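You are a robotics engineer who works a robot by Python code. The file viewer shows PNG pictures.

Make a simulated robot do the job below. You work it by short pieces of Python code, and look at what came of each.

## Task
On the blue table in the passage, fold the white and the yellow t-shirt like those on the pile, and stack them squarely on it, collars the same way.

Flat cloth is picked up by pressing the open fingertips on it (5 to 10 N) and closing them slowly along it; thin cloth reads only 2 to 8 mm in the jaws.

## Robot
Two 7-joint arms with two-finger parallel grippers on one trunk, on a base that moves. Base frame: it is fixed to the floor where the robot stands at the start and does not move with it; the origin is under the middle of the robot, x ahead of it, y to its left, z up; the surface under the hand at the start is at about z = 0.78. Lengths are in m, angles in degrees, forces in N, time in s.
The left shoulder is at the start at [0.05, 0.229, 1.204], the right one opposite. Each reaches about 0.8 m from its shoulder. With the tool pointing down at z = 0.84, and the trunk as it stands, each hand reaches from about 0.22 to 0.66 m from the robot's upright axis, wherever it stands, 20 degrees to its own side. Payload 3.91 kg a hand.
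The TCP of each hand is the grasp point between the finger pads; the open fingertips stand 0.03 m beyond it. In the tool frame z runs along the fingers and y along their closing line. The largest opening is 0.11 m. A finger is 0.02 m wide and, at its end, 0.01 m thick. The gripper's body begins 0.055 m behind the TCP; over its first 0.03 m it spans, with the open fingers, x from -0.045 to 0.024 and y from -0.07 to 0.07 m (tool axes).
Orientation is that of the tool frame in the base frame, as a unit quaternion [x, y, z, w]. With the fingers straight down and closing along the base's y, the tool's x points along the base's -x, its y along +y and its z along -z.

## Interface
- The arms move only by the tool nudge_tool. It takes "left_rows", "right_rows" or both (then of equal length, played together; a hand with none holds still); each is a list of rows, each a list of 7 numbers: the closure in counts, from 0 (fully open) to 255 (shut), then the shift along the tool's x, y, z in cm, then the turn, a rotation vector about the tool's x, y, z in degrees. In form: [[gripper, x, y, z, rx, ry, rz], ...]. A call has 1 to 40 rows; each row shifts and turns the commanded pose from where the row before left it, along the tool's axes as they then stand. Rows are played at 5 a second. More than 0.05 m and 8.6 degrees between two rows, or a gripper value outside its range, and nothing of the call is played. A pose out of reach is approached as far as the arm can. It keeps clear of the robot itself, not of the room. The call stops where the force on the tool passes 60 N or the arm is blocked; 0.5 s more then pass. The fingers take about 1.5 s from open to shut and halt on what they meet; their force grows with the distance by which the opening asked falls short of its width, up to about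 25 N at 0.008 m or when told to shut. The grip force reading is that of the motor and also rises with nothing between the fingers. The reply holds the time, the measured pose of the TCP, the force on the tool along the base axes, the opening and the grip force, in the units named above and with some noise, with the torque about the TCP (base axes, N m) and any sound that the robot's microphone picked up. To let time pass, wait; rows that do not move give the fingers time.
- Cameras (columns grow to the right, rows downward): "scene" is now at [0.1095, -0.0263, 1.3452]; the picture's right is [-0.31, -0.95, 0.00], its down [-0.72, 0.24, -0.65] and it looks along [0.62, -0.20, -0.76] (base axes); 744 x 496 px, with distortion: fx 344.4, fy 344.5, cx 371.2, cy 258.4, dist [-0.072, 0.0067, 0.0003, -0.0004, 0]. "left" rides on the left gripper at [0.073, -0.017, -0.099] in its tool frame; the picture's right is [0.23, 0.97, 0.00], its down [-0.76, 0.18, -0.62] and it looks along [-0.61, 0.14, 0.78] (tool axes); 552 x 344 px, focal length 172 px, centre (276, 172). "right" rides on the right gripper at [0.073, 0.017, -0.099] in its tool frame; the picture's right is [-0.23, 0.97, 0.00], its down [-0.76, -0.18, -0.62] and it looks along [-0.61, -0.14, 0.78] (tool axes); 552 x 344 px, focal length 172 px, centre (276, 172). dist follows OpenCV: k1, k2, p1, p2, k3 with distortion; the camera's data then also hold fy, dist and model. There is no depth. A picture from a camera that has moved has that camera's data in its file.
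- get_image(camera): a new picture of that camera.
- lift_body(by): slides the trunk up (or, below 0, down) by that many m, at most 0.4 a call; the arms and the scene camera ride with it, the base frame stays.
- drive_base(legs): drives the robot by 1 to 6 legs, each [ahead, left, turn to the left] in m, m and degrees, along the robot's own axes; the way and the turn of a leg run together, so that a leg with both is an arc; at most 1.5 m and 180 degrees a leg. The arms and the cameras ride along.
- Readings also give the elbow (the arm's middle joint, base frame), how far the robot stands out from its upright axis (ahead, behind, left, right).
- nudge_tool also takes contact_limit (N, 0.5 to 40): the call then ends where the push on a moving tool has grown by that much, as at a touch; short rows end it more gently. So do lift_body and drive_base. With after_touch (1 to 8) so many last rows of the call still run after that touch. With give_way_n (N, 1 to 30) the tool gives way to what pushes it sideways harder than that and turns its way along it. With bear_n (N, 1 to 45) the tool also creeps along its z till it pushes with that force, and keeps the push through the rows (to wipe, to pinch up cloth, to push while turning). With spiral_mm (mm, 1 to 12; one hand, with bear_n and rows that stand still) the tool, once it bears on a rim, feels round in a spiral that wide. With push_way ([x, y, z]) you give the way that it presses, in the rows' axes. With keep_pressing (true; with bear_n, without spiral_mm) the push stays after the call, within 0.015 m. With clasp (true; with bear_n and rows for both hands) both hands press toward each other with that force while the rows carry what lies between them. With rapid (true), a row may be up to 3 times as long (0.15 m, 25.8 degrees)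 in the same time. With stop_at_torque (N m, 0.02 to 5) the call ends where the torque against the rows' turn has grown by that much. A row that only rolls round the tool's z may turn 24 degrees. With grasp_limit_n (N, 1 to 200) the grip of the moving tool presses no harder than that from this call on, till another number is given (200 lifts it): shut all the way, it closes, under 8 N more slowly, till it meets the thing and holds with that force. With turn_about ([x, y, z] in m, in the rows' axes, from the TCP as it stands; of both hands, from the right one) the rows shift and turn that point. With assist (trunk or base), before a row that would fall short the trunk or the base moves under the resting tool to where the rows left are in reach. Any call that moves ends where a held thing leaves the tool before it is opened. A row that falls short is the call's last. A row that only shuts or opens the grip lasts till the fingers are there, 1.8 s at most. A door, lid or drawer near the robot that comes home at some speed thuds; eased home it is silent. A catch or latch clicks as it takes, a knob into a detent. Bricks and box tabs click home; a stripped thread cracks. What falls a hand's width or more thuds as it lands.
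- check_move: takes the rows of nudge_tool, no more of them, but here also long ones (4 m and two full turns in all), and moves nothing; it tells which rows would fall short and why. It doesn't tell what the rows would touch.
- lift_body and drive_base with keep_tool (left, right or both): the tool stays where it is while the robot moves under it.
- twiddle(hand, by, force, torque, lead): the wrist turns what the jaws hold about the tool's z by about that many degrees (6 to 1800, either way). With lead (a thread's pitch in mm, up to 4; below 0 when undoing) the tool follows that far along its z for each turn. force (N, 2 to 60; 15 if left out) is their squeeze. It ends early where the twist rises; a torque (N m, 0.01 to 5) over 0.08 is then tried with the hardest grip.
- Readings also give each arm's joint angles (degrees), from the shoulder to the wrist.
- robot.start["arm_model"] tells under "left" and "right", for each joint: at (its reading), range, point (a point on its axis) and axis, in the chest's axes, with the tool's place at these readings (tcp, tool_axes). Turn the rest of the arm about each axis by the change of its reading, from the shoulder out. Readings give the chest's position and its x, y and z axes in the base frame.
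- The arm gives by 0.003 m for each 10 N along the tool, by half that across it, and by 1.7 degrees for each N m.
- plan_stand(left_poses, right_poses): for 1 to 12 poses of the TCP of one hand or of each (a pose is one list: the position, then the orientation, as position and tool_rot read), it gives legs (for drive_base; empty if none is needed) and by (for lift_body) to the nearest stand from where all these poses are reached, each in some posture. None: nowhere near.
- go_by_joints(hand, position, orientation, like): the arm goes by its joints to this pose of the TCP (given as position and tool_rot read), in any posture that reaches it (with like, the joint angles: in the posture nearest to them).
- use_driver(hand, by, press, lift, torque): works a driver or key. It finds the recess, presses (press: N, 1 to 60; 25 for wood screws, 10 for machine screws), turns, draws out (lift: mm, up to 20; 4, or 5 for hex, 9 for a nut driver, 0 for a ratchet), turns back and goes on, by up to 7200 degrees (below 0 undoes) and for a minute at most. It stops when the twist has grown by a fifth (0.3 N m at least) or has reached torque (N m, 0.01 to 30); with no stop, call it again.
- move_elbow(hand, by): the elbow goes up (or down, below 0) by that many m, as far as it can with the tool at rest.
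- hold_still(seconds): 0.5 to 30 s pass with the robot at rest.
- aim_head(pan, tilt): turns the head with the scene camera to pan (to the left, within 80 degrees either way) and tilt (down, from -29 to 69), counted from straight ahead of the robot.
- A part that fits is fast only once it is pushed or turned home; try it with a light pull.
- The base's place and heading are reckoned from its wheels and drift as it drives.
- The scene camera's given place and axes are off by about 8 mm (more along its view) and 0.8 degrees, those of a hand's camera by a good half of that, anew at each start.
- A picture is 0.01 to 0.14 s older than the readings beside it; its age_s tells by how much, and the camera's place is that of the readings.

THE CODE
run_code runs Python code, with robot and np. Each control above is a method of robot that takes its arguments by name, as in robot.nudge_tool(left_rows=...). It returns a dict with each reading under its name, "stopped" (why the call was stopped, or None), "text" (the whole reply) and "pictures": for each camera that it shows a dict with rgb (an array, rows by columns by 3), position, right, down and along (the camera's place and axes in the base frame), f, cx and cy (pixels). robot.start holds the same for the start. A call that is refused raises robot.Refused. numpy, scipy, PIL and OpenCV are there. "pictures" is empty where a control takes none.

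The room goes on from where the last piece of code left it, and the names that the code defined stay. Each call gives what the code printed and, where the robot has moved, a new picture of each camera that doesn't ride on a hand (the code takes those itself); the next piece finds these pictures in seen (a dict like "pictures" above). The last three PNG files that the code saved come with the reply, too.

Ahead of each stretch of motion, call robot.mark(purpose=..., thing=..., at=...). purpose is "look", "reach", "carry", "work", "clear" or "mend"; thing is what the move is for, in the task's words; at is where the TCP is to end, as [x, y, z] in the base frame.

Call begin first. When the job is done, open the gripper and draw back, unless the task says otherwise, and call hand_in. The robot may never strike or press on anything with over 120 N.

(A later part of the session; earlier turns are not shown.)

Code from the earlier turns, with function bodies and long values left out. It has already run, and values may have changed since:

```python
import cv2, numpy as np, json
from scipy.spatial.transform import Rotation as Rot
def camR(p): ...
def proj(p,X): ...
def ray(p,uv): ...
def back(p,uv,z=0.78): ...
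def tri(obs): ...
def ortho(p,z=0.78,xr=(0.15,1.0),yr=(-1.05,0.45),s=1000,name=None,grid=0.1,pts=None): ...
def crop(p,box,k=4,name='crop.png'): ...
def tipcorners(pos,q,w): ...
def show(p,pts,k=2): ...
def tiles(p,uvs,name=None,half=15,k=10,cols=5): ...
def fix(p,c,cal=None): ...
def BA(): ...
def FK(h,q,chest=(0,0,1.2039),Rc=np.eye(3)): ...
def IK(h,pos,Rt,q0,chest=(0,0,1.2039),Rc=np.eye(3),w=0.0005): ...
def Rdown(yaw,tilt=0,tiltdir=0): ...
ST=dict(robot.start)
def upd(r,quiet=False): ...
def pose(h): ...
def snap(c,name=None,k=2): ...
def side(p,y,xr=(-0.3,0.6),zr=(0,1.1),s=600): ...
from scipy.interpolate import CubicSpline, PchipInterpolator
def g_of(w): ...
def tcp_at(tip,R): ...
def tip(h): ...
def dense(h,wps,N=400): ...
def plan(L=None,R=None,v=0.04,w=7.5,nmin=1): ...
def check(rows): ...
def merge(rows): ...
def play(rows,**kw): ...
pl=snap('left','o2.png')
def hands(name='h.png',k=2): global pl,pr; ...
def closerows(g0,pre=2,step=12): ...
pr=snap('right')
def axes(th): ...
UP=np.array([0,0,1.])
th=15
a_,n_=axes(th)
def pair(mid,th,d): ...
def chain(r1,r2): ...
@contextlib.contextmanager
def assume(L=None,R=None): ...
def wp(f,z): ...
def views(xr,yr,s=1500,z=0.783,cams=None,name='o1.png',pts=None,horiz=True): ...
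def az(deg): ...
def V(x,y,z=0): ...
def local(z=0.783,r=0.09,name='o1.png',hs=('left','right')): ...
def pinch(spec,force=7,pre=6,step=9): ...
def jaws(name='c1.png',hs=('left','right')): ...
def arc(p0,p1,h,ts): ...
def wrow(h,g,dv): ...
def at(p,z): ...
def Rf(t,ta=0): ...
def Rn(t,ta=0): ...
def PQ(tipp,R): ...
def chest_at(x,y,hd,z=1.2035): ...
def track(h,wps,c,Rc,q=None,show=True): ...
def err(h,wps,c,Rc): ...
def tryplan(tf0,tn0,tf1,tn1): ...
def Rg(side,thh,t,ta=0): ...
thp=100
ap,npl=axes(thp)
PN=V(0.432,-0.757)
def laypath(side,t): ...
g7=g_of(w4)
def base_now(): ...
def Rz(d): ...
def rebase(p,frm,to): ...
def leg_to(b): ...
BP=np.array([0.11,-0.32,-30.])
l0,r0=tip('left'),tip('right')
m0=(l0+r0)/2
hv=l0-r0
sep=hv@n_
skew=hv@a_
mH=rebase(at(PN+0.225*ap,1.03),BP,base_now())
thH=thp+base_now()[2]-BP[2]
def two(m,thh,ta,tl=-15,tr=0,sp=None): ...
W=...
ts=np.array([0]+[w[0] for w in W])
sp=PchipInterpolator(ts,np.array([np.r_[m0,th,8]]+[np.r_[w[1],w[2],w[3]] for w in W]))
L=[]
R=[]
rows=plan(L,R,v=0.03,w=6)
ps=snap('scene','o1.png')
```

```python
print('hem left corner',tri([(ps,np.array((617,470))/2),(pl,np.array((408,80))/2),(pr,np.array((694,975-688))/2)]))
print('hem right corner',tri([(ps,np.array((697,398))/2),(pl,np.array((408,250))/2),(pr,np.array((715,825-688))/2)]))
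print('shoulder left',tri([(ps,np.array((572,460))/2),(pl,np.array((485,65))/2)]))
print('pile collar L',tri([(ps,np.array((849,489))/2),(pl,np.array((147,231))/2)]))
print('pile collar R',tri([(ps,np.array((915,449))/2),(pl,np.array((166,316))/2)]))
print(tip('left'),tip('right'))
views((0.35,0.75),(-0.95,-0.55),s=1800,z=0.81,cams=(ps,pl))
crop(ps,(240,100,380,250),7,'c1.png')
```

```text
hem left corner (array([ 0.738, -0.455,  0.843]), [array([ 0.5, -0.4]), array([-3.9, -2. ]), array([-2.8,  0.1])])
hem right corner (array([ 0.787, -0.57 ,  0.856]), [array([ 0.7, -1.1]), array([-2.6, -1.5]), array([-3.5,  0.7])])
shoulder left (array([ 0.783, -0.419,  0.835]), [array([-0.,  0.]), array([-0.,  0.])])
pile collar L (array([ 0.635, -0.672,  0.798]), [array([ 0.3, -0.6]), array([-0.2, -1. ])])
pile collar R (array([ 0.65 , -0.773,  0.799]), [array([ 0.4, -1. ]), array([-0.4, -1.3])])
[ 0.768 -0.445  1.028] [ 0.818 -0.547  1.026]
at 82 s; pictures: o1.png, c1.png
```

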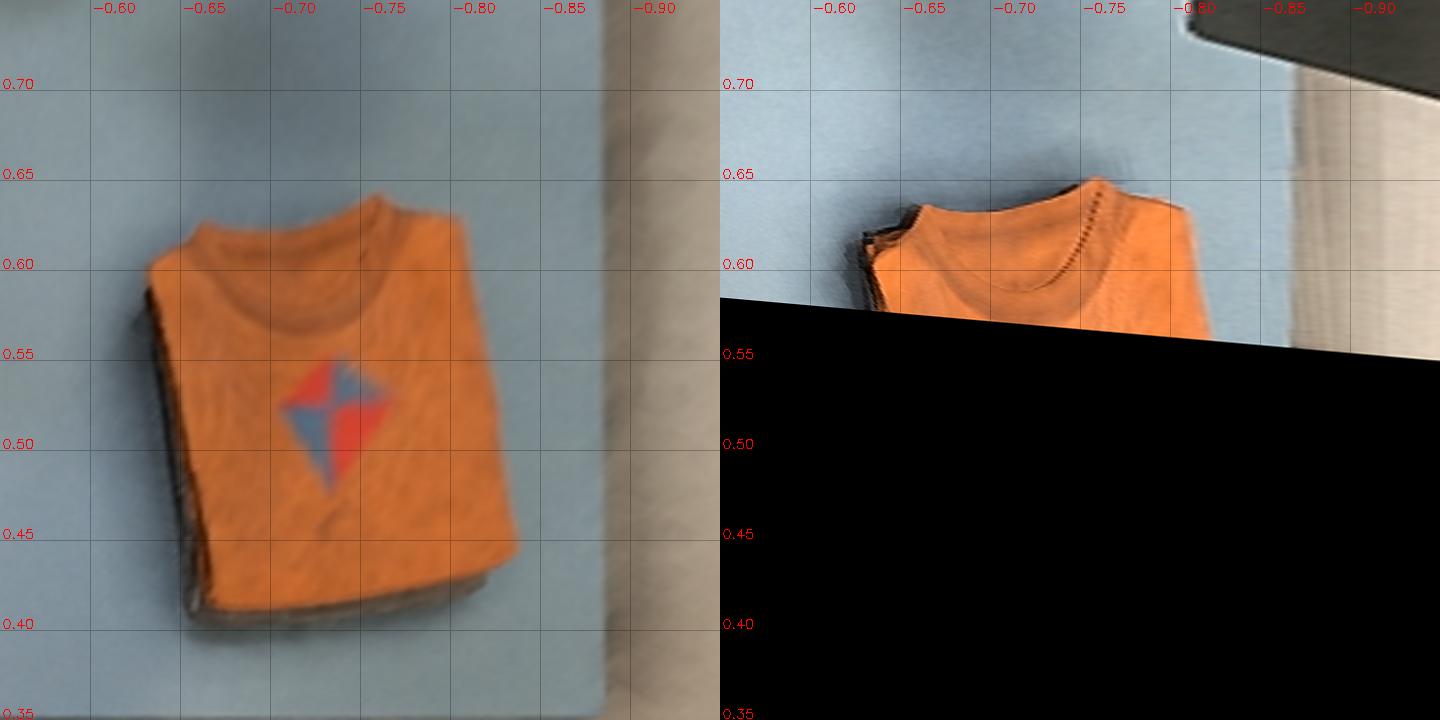

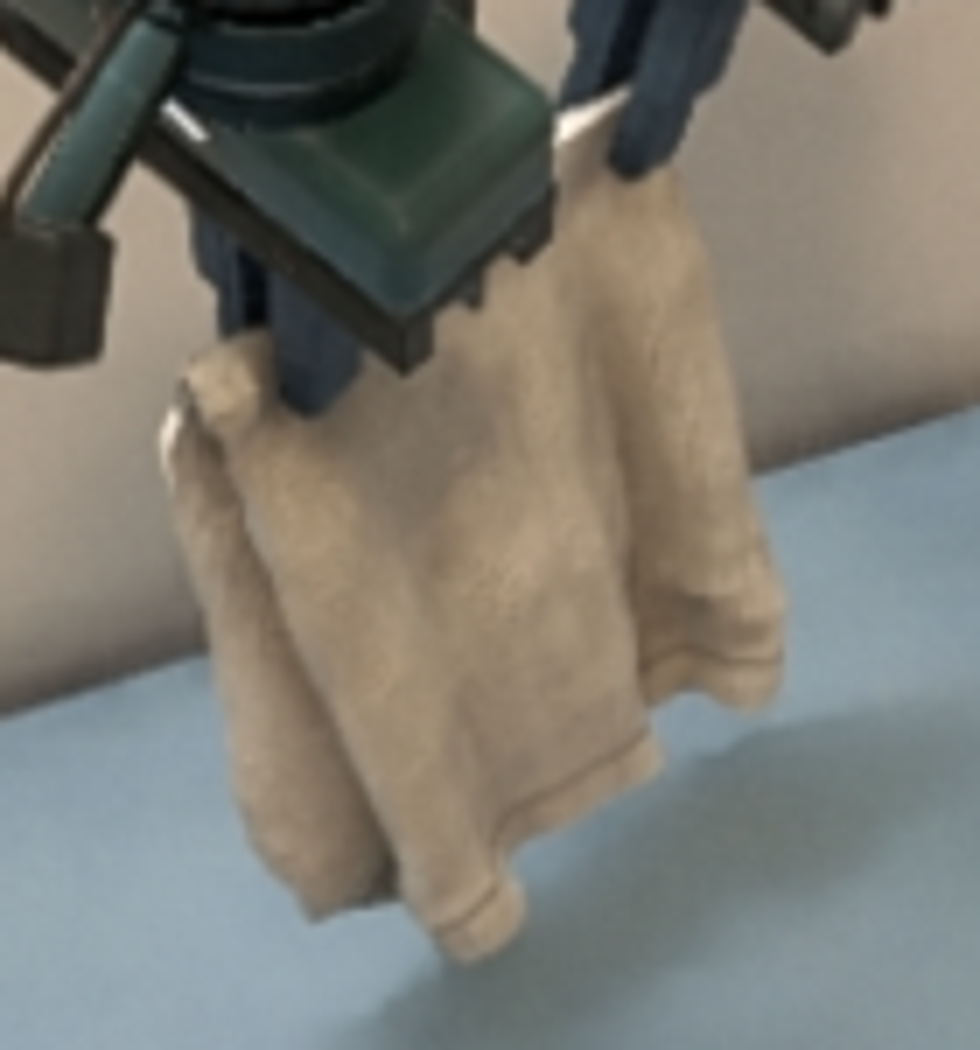

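```python
aH,nH=axes(thH)
robot.mark(purpose='carry',thing='white t-shirt',at=at(PN+0.24*ap,1.06).tolist())
play({'left_rows':[wrow('left',255,-0.003*nH+0.004*UP)],'right_rows':[wrow('right',255,0.003*nH+0.006*UP)]})
BP=np.array([0.122,-0.322,-30.])
r=upd(robot.drive_base(legs=[leg_to(BP)]))
hands(); ps=snap('scene','o1.png'); print(tip('left'),tip('right'))
```

```text
t 82.2 stopped: None
  left [0.7549, -0.4457, 1.0577] F [0.9, -2.7, 0.4] w 0.0073 gf 11.0 q [86.4, -2.7, -78.5, 56.4, 54.4, -85.3, 4.0] el [0.5371, -0.1702, 1.187]
  right [0.8059, -0.5515, 1.059] F [-1.1, 2.7, -1.0] w 0.0071 gf 22.2 q [87.4, 14.6, -73.9, 40.8, 83.0, -74.4, -105.4] el [0.4442, -0.6439, 1.1939]
  > left joints allow a turn about the tool's z of: [180.0, -190.0]
  > right joints allow a turn about the tool's z of: [280.0, -60.0]
  base [0.1484, -0.299, -10.9] chest z 1.2026 out [0.73, 0.3, 0.3, 0.36]
t 83.5 stopped: None
  left [0.6426, -0.6518, 1.058] F [-0.5, -3.0, 0.8] w 0.0073 gf 11.0 q [86.5, -2.8, -78.6, 56.3, 54.4, -85.4, 4.0] el [0.527, -0.32, 1.1871]
  right [0.6578, -0.7684, 1.06] F [-0.6, 2.7, -1.1] w 0.0069 gf 21.7 q [87.4, 14.7, -73.8, 40.9, 83.1, -74.4, -105.5] el [0.2861, -0.7391, 1.194]
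  base [0.1168, -0.3155, -29.4] chest z 1.2024 out [0.73, 0.3, 0.3, 0.36]
[ 0.656 -0.657  1.032] [ 0.67  -0.766  1.033]
at 85 s; pictures: scene, h.png, o1.png
```

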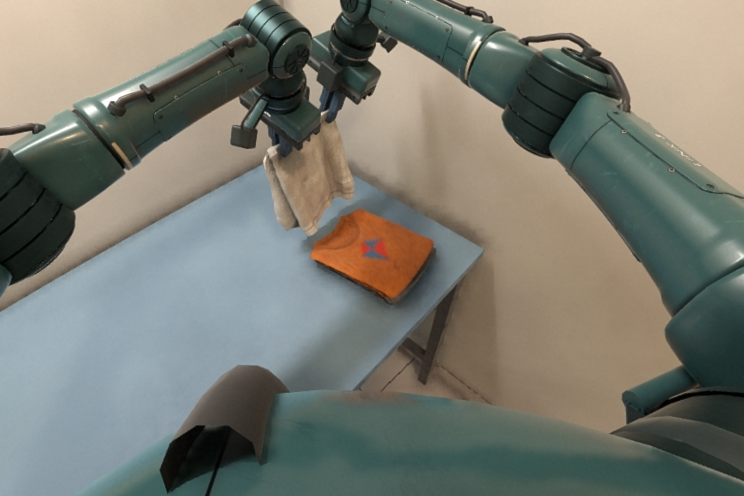

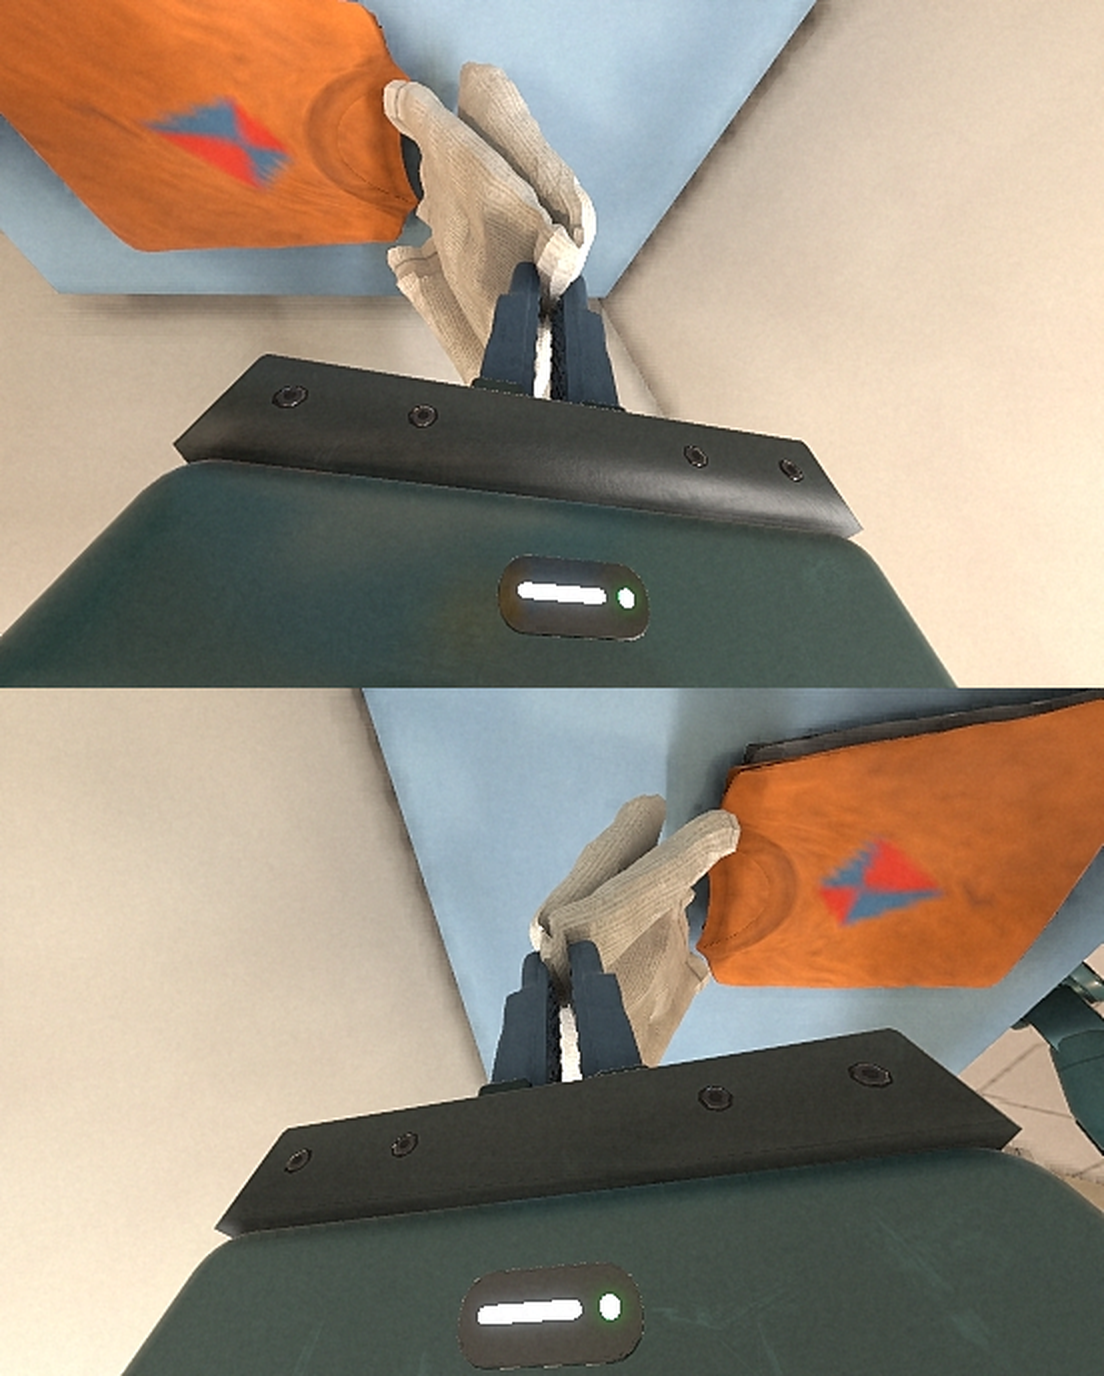

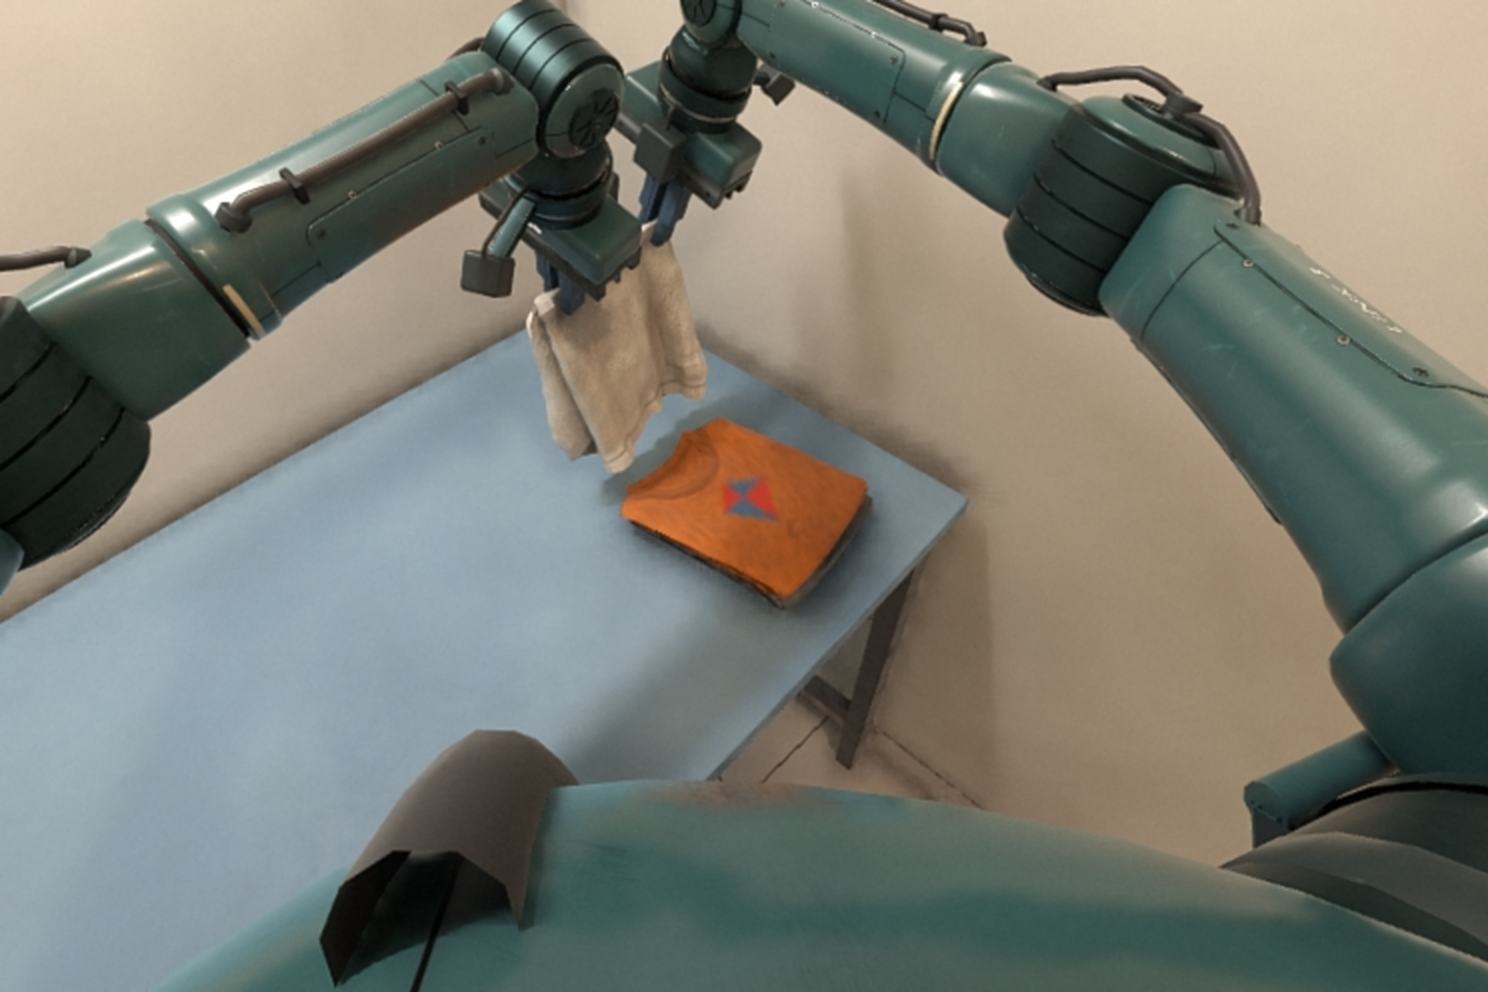

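```python
def T3(s=None,l=None,r=None):
    o=[]
    if s: o.append((ps,np.array(s)/2-.25))
    if l: o.append((pl,np.array(l)/2-.25))
    if r: o.append((pr,(np.array(r)-[0,688])/2-.25))
    X,e=tri(o); return X,np.round(np.array(e),1).tolist()
for nm,a in dict(kite=((745,497),(243,143),(858,888)),kb=((778,519),(148,125),(940,894)),FL=((622,512),(372,12),(722,984)),FR=((722,419),(400,238),(730,769)),NL=((789,593),None,(996,987)),NR=((866,484),(137,250),None),hemL=((619,468),(392,88),(702,980)),hemR=((700,396),(393,255),(732,820)),shL=((574,457),(472,66),None)).items():
    X,e=T3(*a); print(nm,X,'s,n',np.round([(X-PN)@ap,(X-PN)@npl],3),e)
for h in ('left','right'): print(h,np.round([(tip(h)-PN)@ap,(tip(h)-PN)@npl],3))
views((0.35,0.75),(-0.95,-0.55),s=1300,z=0.807)
```

```text
kite [ 0.528 -0.731  0.816] s,n [0.099 0.009] [[-1.6, -1.3], [-5.9, -2.8], [-0.7, -2.5]]
kb [ 0.483 -0.731  0.816] s,n [0.054 0.017] [[-1.4, -1.1], [-8.2, -2.8], [-1.8, -2.6]]
FL [ 0.602 -0.632  0.822] s,n [0.189 0.094] [[-0.7, -1.9], [-9.4, -6.3], [-3.5, -1.4]]
FR [ 0.634 -0.804  0.811] s,n [ 0.191 -0.081] [[-2.3, -1.2], [-3.6, -1.2], [-0.4, -2.8]]
NL [ 0.413 -0.667  0.82 ] s,n [-0.004  0.092] [[-1.0, 0.1], [1.8, -0.4]]
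NR [ 0.448 -0.842  0.804] s,n [ 0.001 -0.087] [[0.6, -1.0], [-0.4, -1.7]]
hemL [ 0.617 -0.654  0.857] s,n [0.2  0.07] [[1.7, -1.7], [-1.9, -5.3], [-1.4, -0.3]]
hemR [ 0.625 -0.779  0.865] s,n [ 0.187 -0.055] [[2.4, -1.1], [-0.1, -2.0], [-2.7, 2.1]]
shL [ 0.667 -0.633  0.851] s,n [0.253 0.081] [[0.9, -0.4], [0.8, -1.6]]
left [0.238 0.059]
right [ 0.233 -0.05 ]
at 85 s; pictures: o1.png
```

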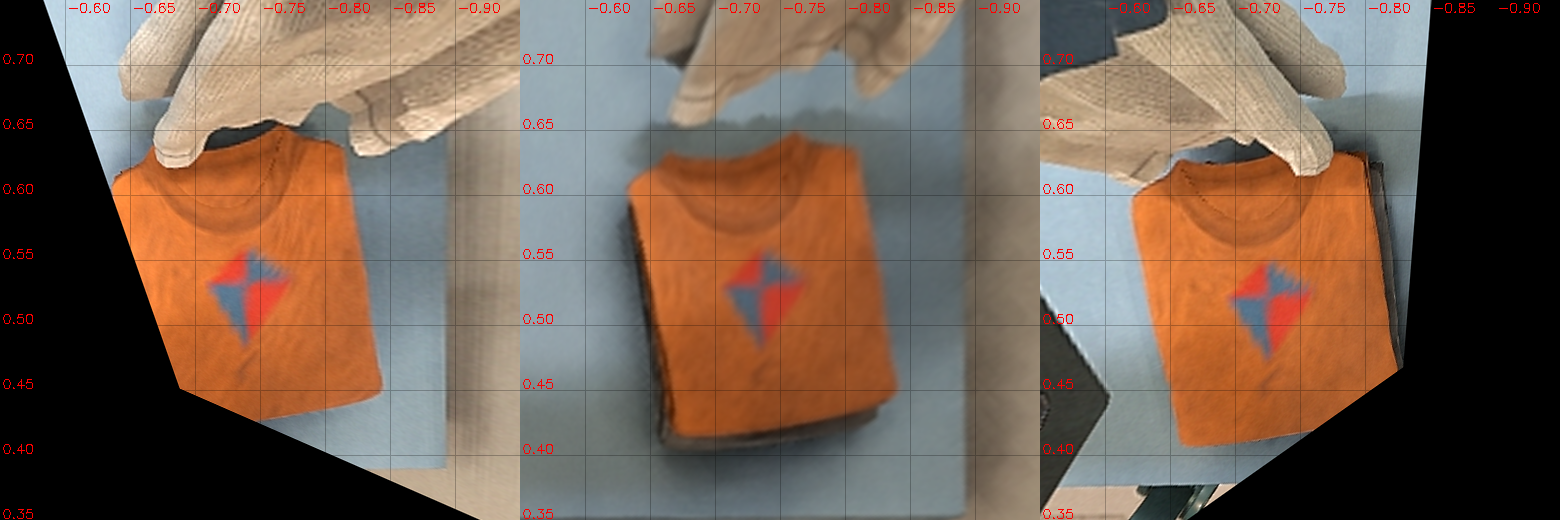

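```python
hv=tip('left')-tip('right'); sep=hv@npl-0.002; skew=0.002; print(sep)
def laypts(W,nn=0.002,N=24,start=None):
    m0=(tip('left')+tip('right'))/2
    ts=np.array([0]+[w[0] for w in W]); f=PchipInterpolator(ts,np.array([[(m0-PN)@ap,m0[2],start,(m0-PN)@npl]]+[[w[1],w[2],w[3],nn] for w in W]))
    L=[];R=[]
    for t in np.linspace(0,1,N+1)[1:]:
        s_,z,ta,q=f(t); l,r_=two(at(PN+s_*ap+q*npl,z),thp,ta); L.append((t,*l,255)); R.append((t,*r_,255))
    return L,R
L,R=laypts([(0.25,0.298,1.005,-40),(0.4,0.272,0.977,-38),(0.65,0.205,0.966,-32),(1,0.125,0.912,-25)],start=-25)
rows=plan(L,R,v=0.02,w=5); t=check(rows)
with assume(L,R):
    L2,R2=laypts([(0.6,0.052,0.856,-22),(1,0.014,0.835,-20)],start=-25); rows2=plan(L2,R2,v=0.02)
t=check(chain(rows,rows2))
if 'every row' in t:
    robot.mark(purpose='carry',thing='white t-shirt',at=at(PN+0.005*ap,0.863).tolist())
    play(rows); hands(); ps=snap('scene','o1.png')
```

```text
0.10767024568395354
CHECK n= 15 every row is in reach
CHECK n= 23 every row is in reach
t 89.5 stopped: None
  left [0.5343, -0.6736, 0.9377] F [0.3, -2.1, 0.4] w 0.0073 gf 10.8 q [73.3, -9.1, -86.0, 64.2, 43.4, -83.9, 20.9] el [0.4942, -0.3409, 1.1172]
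  right [0.5515, -0.7874, 0.9384] F [-0.2, 2.0, -0.1] w 0.0069 gf 21.1 q [71.0, 38.9, -75.8, 75.8, 76.9, -63.4, -94.4] el [0.172, -0.8118, 1.1251]
  > left joints allow a turn about the tool's z of: [200.0, -170.0]
  > right joints allow a turn about the tool's z of: [270.0, -70.0]
  base [0.1169, -0.3154, -29.4] chest z 1.2024 out [0.65, 0.3, 0.3, 0.48]
at 90 s; pictures: scene, h.png, o1.png
```

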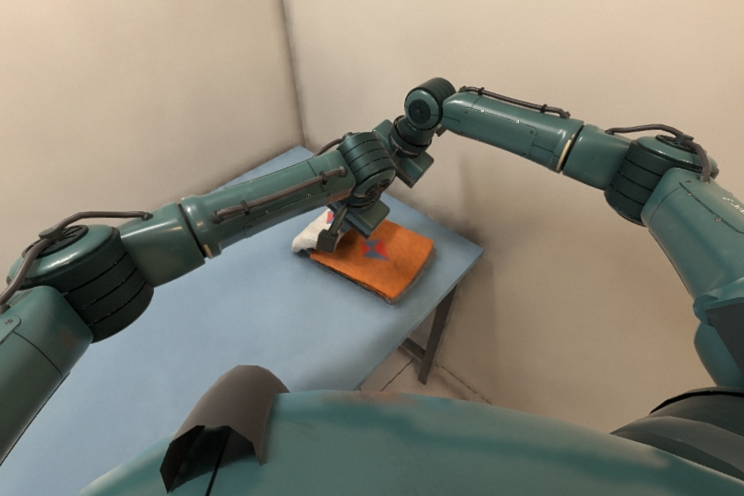

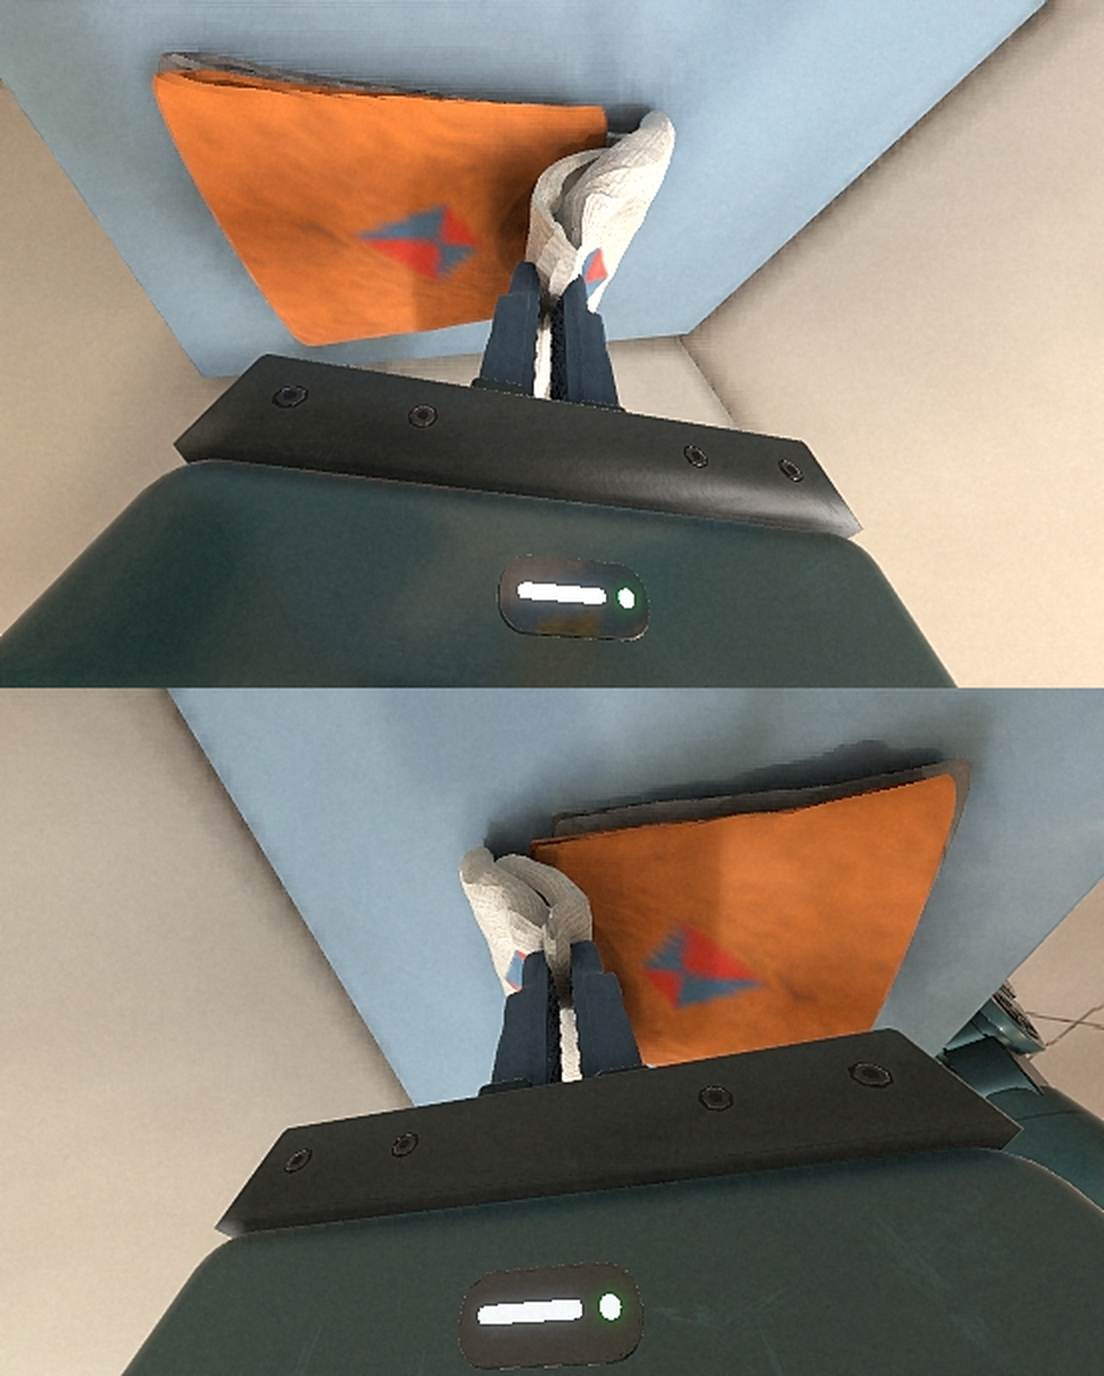

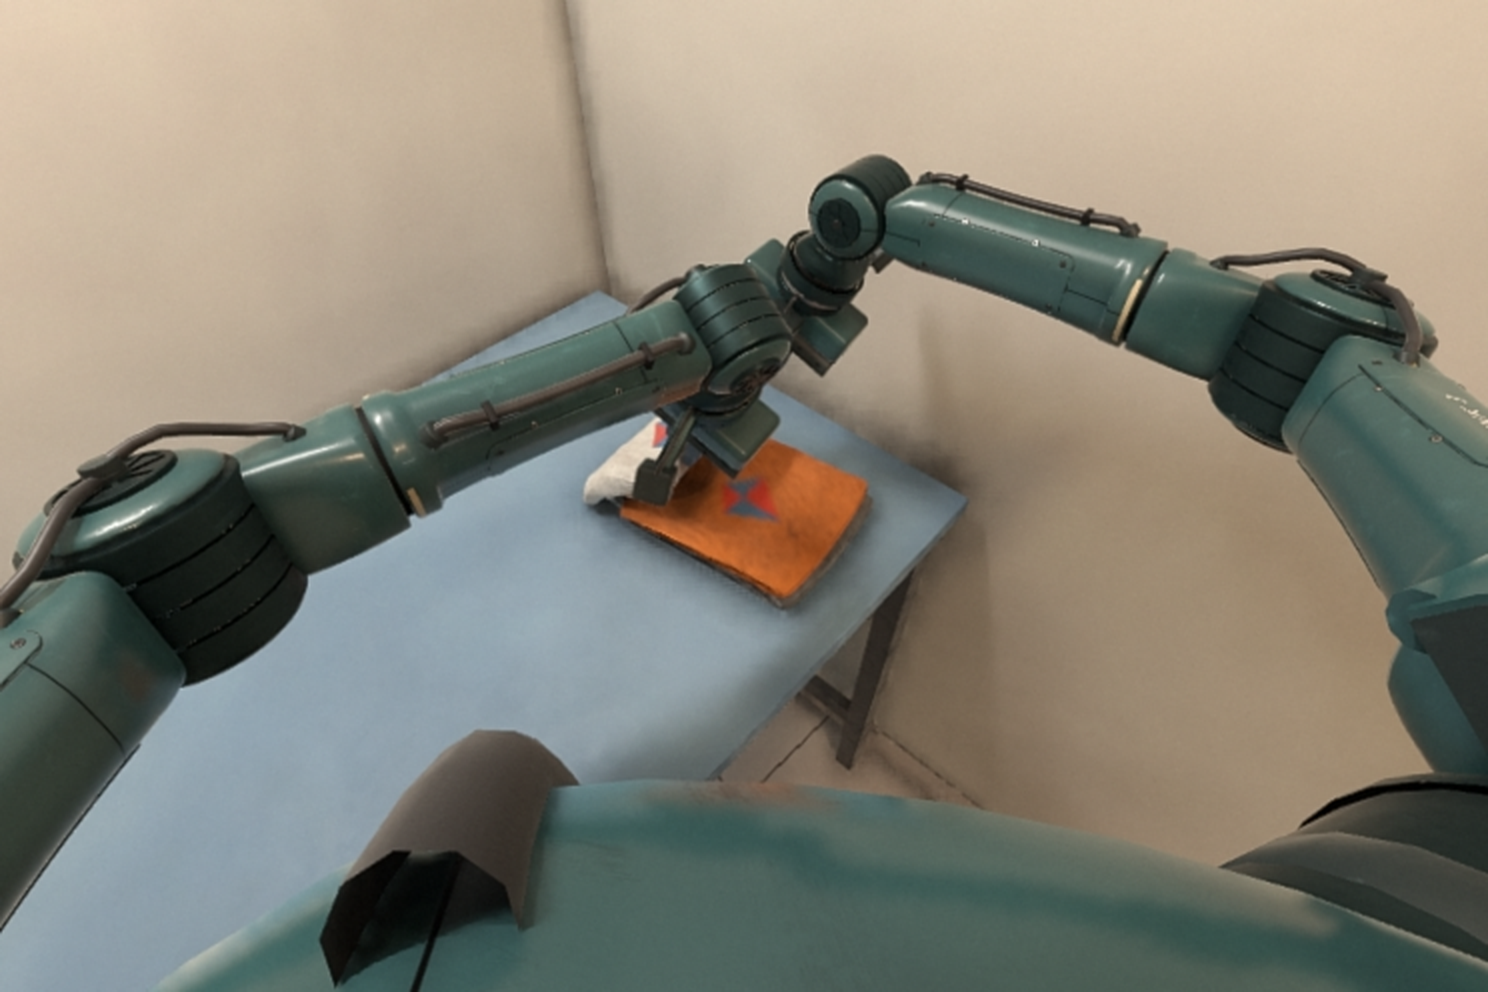

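```python
L2,R2=laypts([(0.6,0.052,0.857,-22),(1,0.016,0.837,-20)],start=-25); rows2=plan(L2,R2,v=0.02)
play(rows2); hands(); ps=snap('scene'); views((0.35,0.75),(-0.95,-0.55),s=1300,z=0.825)
```

```text
t 92.5 stopped: None
  left [0.4277, -0.694, 0.8653] F [1.2, -1.9, 3.0] w 0.0078 gf 11.1 q [64.2, -19.3, -91.2, 59.3, 40.5, -81.2, 30.4] el [0.44, -0.3699, 1.0772]
  right [0.4459, -0.8075, 0.8662] F [0.0, 1.8, 0.1] w 0.0069 gf 21.8 q [62.7, 53.6, -79.9, 89.2, 75.5, -57.8, -94.2] el [0.0888, -0.832, 1.1129]
  > left joints allow a turn about the tool's z of: [210.0, -90.0]
  > right joints allow a turn about the tool's z of: [270.0, -80.0]
  base [0.1169, -0.3154, -29.4] chest z 1.2018 out [0.57, 0.3, 0.3, 0.53]
at 93 s; pictures: scene, h.png, o1.png
```

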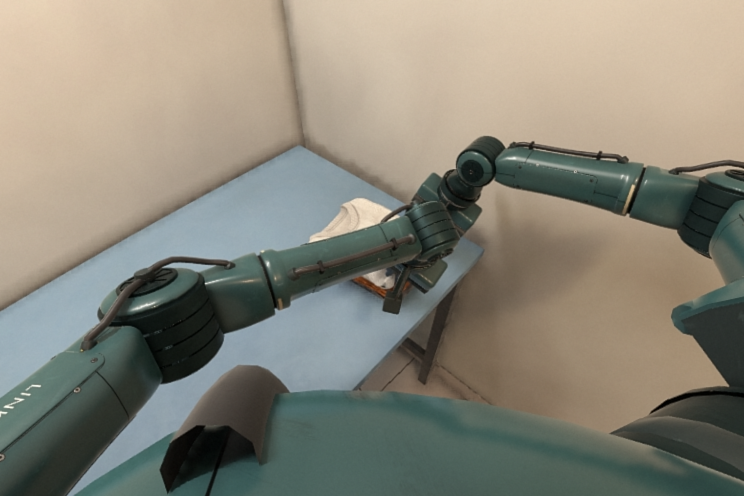

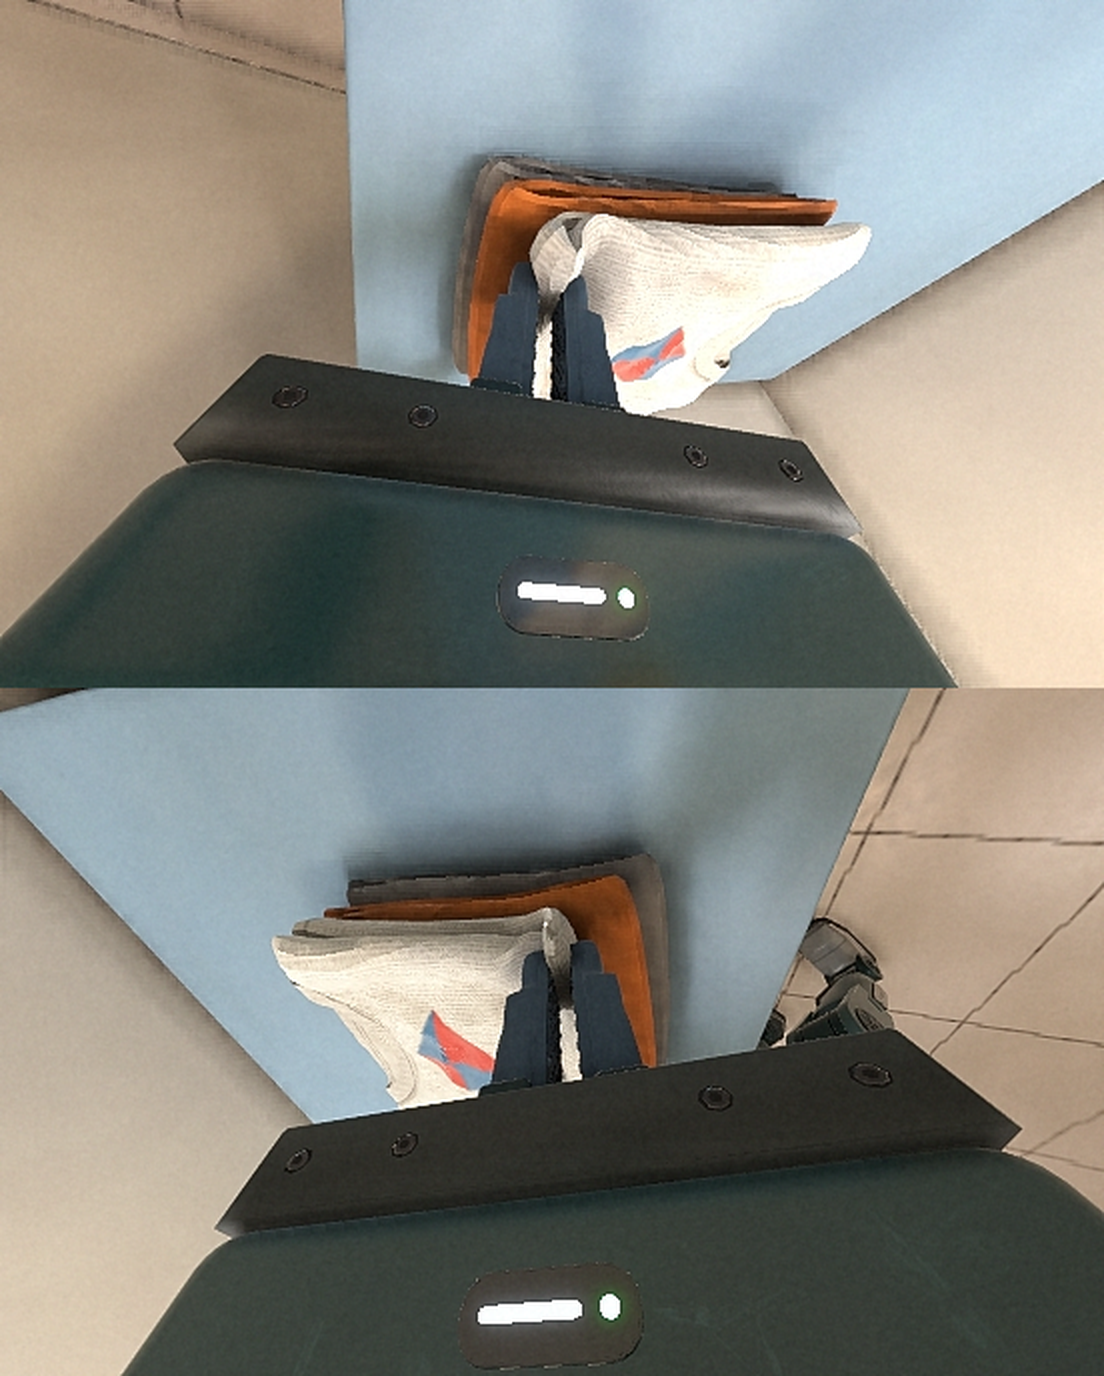

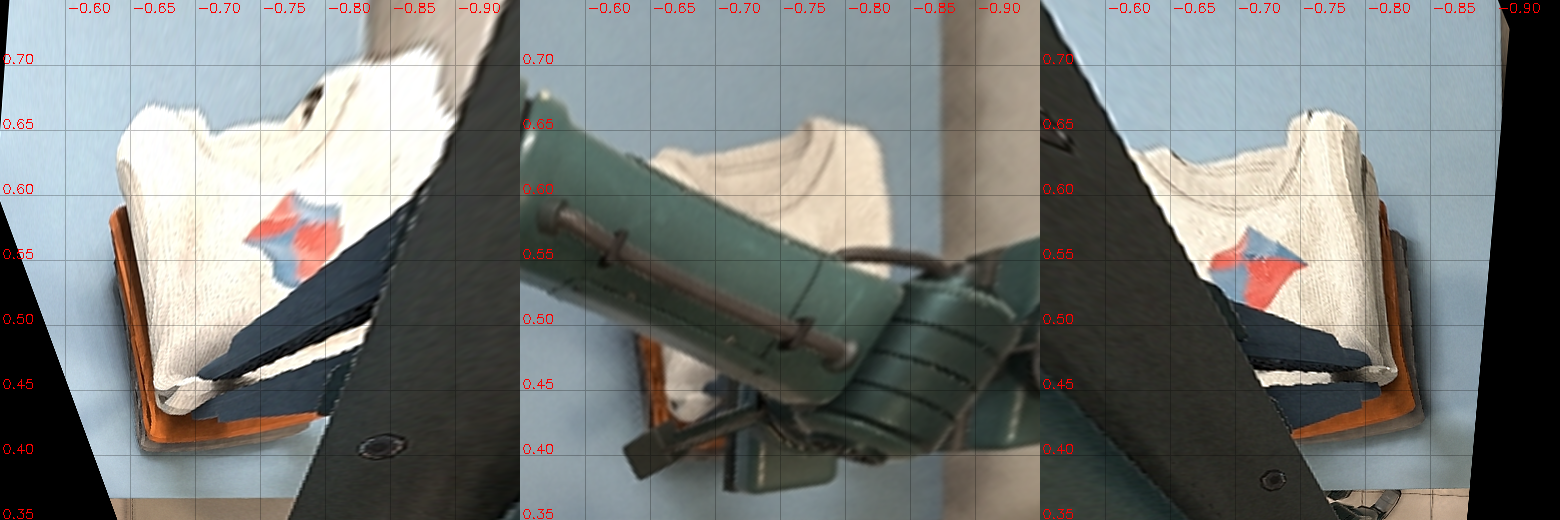

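```python
l0,r0=tip('left'),tip('right'); g8=g_of(0.04)
def two2(ds,dz,ta,g,t): return (t,l0+ds*ap+dz*UP,Rg('left',thp,-15,ta),g),(t,r0+ds*ap+dz*UP,Rg('right',thp,0,ta),g)
Wp=[two2(-0.004,0.004,-19,255,0.4),two2(-0.013,0.004,-17,255,1)]
rows=plan([w[0] for w in Wp],[w[1] for w in Wp],v=0.006); t=check(rows)
if 'every row' in t:
    play(rows)
    l0,r0=tip('left'),tip('right')
    Wp=[two2(-0.002,0.004,-12,g8,0.25),two2(-0.004,0.006,-2,g8,0.45),two2(-0.03,0.008,5,g8,0.7),two2(-0.028,0.08,5,g8,1)]
    rows=plan([w[0] for w in Wp],[w[1] for w in Wp],v=0.025); t=check(rows)
    if 'every row' in t:
        robot.mark(purpose='clear',thing='white t-shirt',at=(Wp[-1][1][1]+[0,0,0.03]).tolist())
        play(rows); hands(); ps=snap('scene'); views((0.35,0.75),(-0.95,-0.55),s=1300,z=0.83)
```

```text
CHECK n= 4 every row is in reach
t 94.0 stopped: None
  left [0.4164, -0.6958, 0.8697] F [1.1, -1.8, 1.0] w 0.0076 gf 11.0 q [64.0, -19.2, -89.5, 60.3, 42.2, -81.3, 29.8] el [0.4402, -0.37, 1.0759]
  right [0.4349, -0.8098, 0.87] F [-0.2, 2.2, -0.2] w 0.0069 gf 21.7 q [63.8, 54.2, -80.2, 89.8, 76.1, -61.7, -94.2] el [0.088, -0.8338, 1.117]
  > left joints allow a turn about the tool's z of: [210.0, -80.0]
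  > right joints allow a turn about the tool's z of: [270.0, -80.0]
  base [0.1169, -0.3154, -29.4] chest z 1.2018 out [0.57, 0.3, 0.3, 0.54]
CHECK n= 10 every row is in reach
t 96.7 stopped: None
  left [0.4002, -0.6979, 0.9509] F [0.5, -0.4, -0.4] w 0.0401 gf 0.0 q [66.8, -14.0, -73.9, 67.4, 58.7, -84.2, 25.6] el [0.4682, -0.3551, 1.091]
  right [0.4179, -0.8126, 0.9519] F [-0.3, -0.4, -0.6] w 0.0405 gf 0.1 q [77.4, 47.8, -82.4, 85.9, 81.3, -92.4, -91.5] el [0.134, -0.833, 1.1571]
  > left joints allow a turn about the tool's z of: [200.0, -130.0]
  > right joints allow a turn about the tool's z of: [260.0, -80.0]
  base [0.1168, -0.3155, -29.4] chest z 1.2026 out [0.57, 0.3, 0.3, 0.51]
at 97 s; pictures: scene, h.png, o1.png
```

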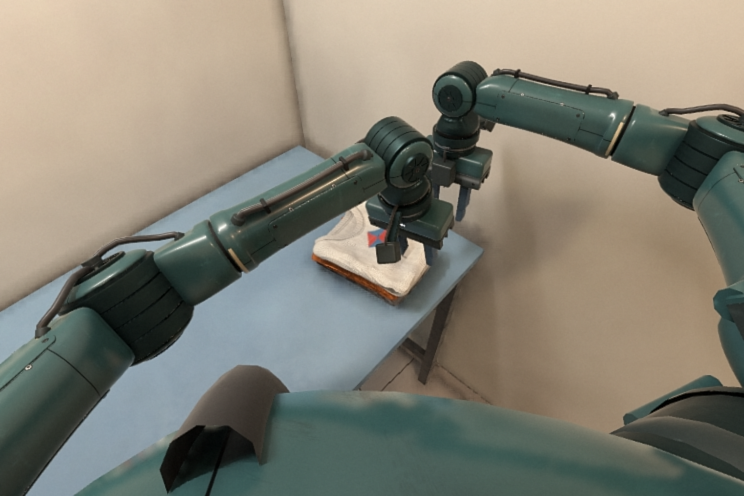

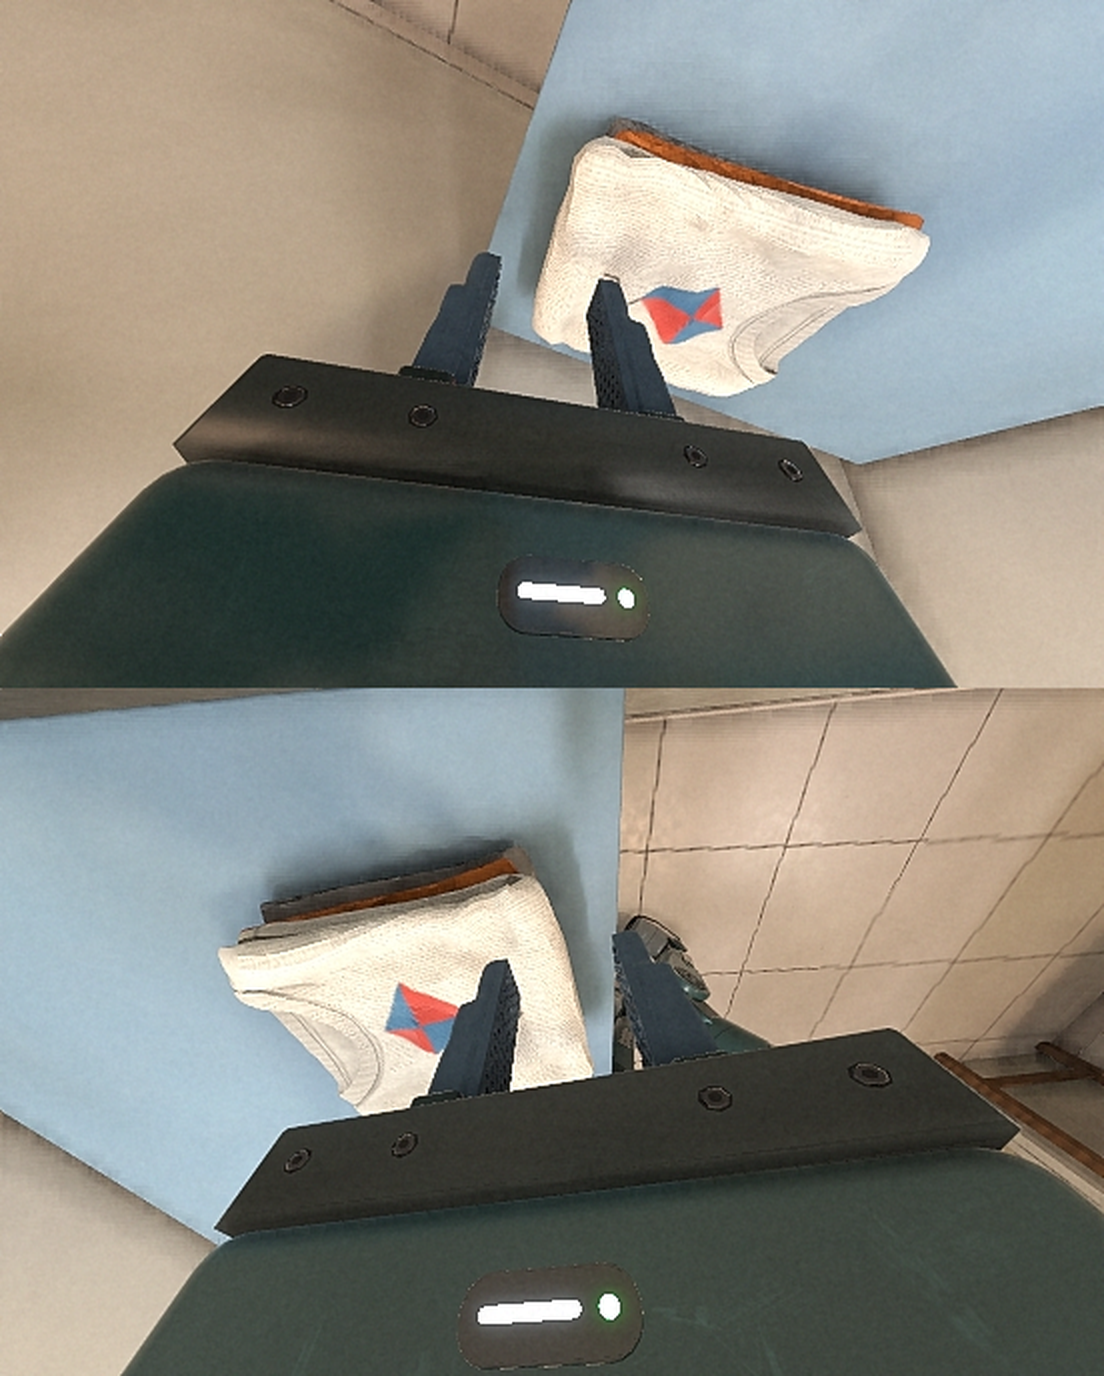

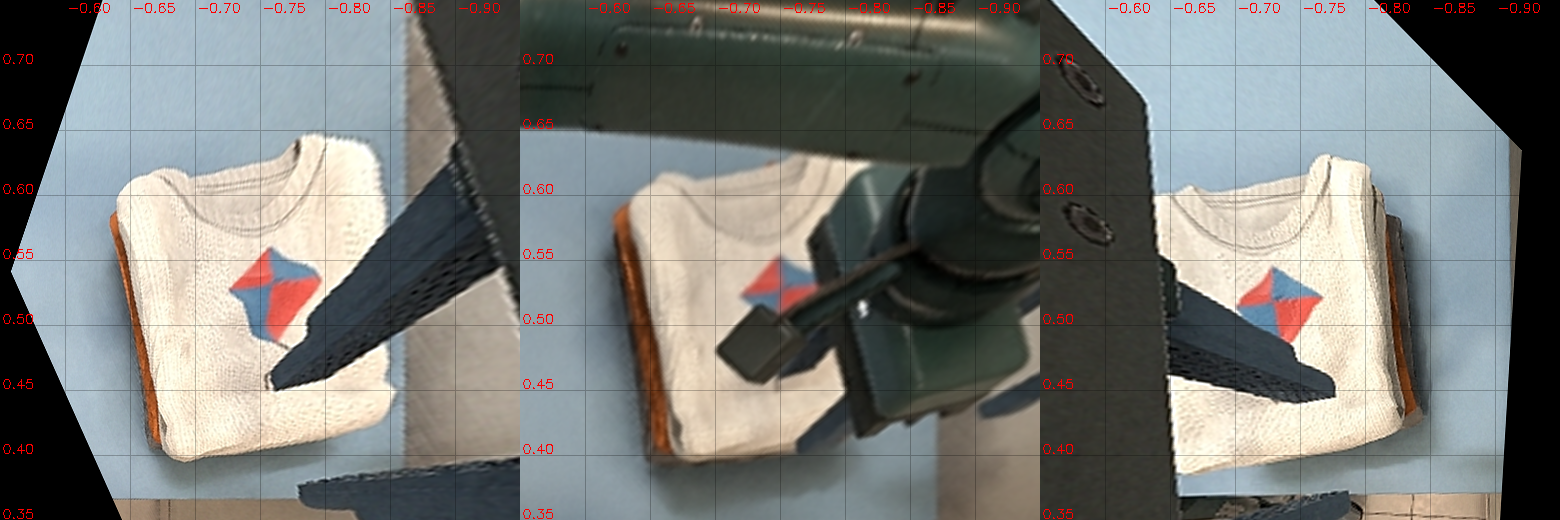

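```python
robot.mark(purpose='reach',thing='yellow t-shirt',at=[0.62,0.10,0.95])
r=upd(robot.drive_base(legs=[leg_to([0.14,-0.27,0])]))
ps=snap('scene'); crop(ps,(0,270,170,440),7,'c1.png'); crop(ps,(440,210,640,380),6,'c2.png')
```

```text
t 98.8 stopped: None
  left [0.5625, -0.4625, 0.9501] F [0.5, 0.0, -0.4] w 0.0401 gf 0.0 q [66.7, -14.1, -73.9, 67.4, 58.6, -84.1, 25.6] el [0.454, -0.1299, 1.091]
  right [0.6345, -0.5532, 0.9518] F [0.0, -0.6, -0.2] w 0.0405 gf 0.0 q [77.4, 47.7, -82.4, 85.8, 81.3, -92.4, -91.5] el [0.3971, -0.7091, 1.156]
  base [0.1301, -0.263, -0.2] chest z 1.2026 out [0.57, 0.3, 0.3, 0.51]
at 99 s; pictures: scene, c1.png, c2.png
```

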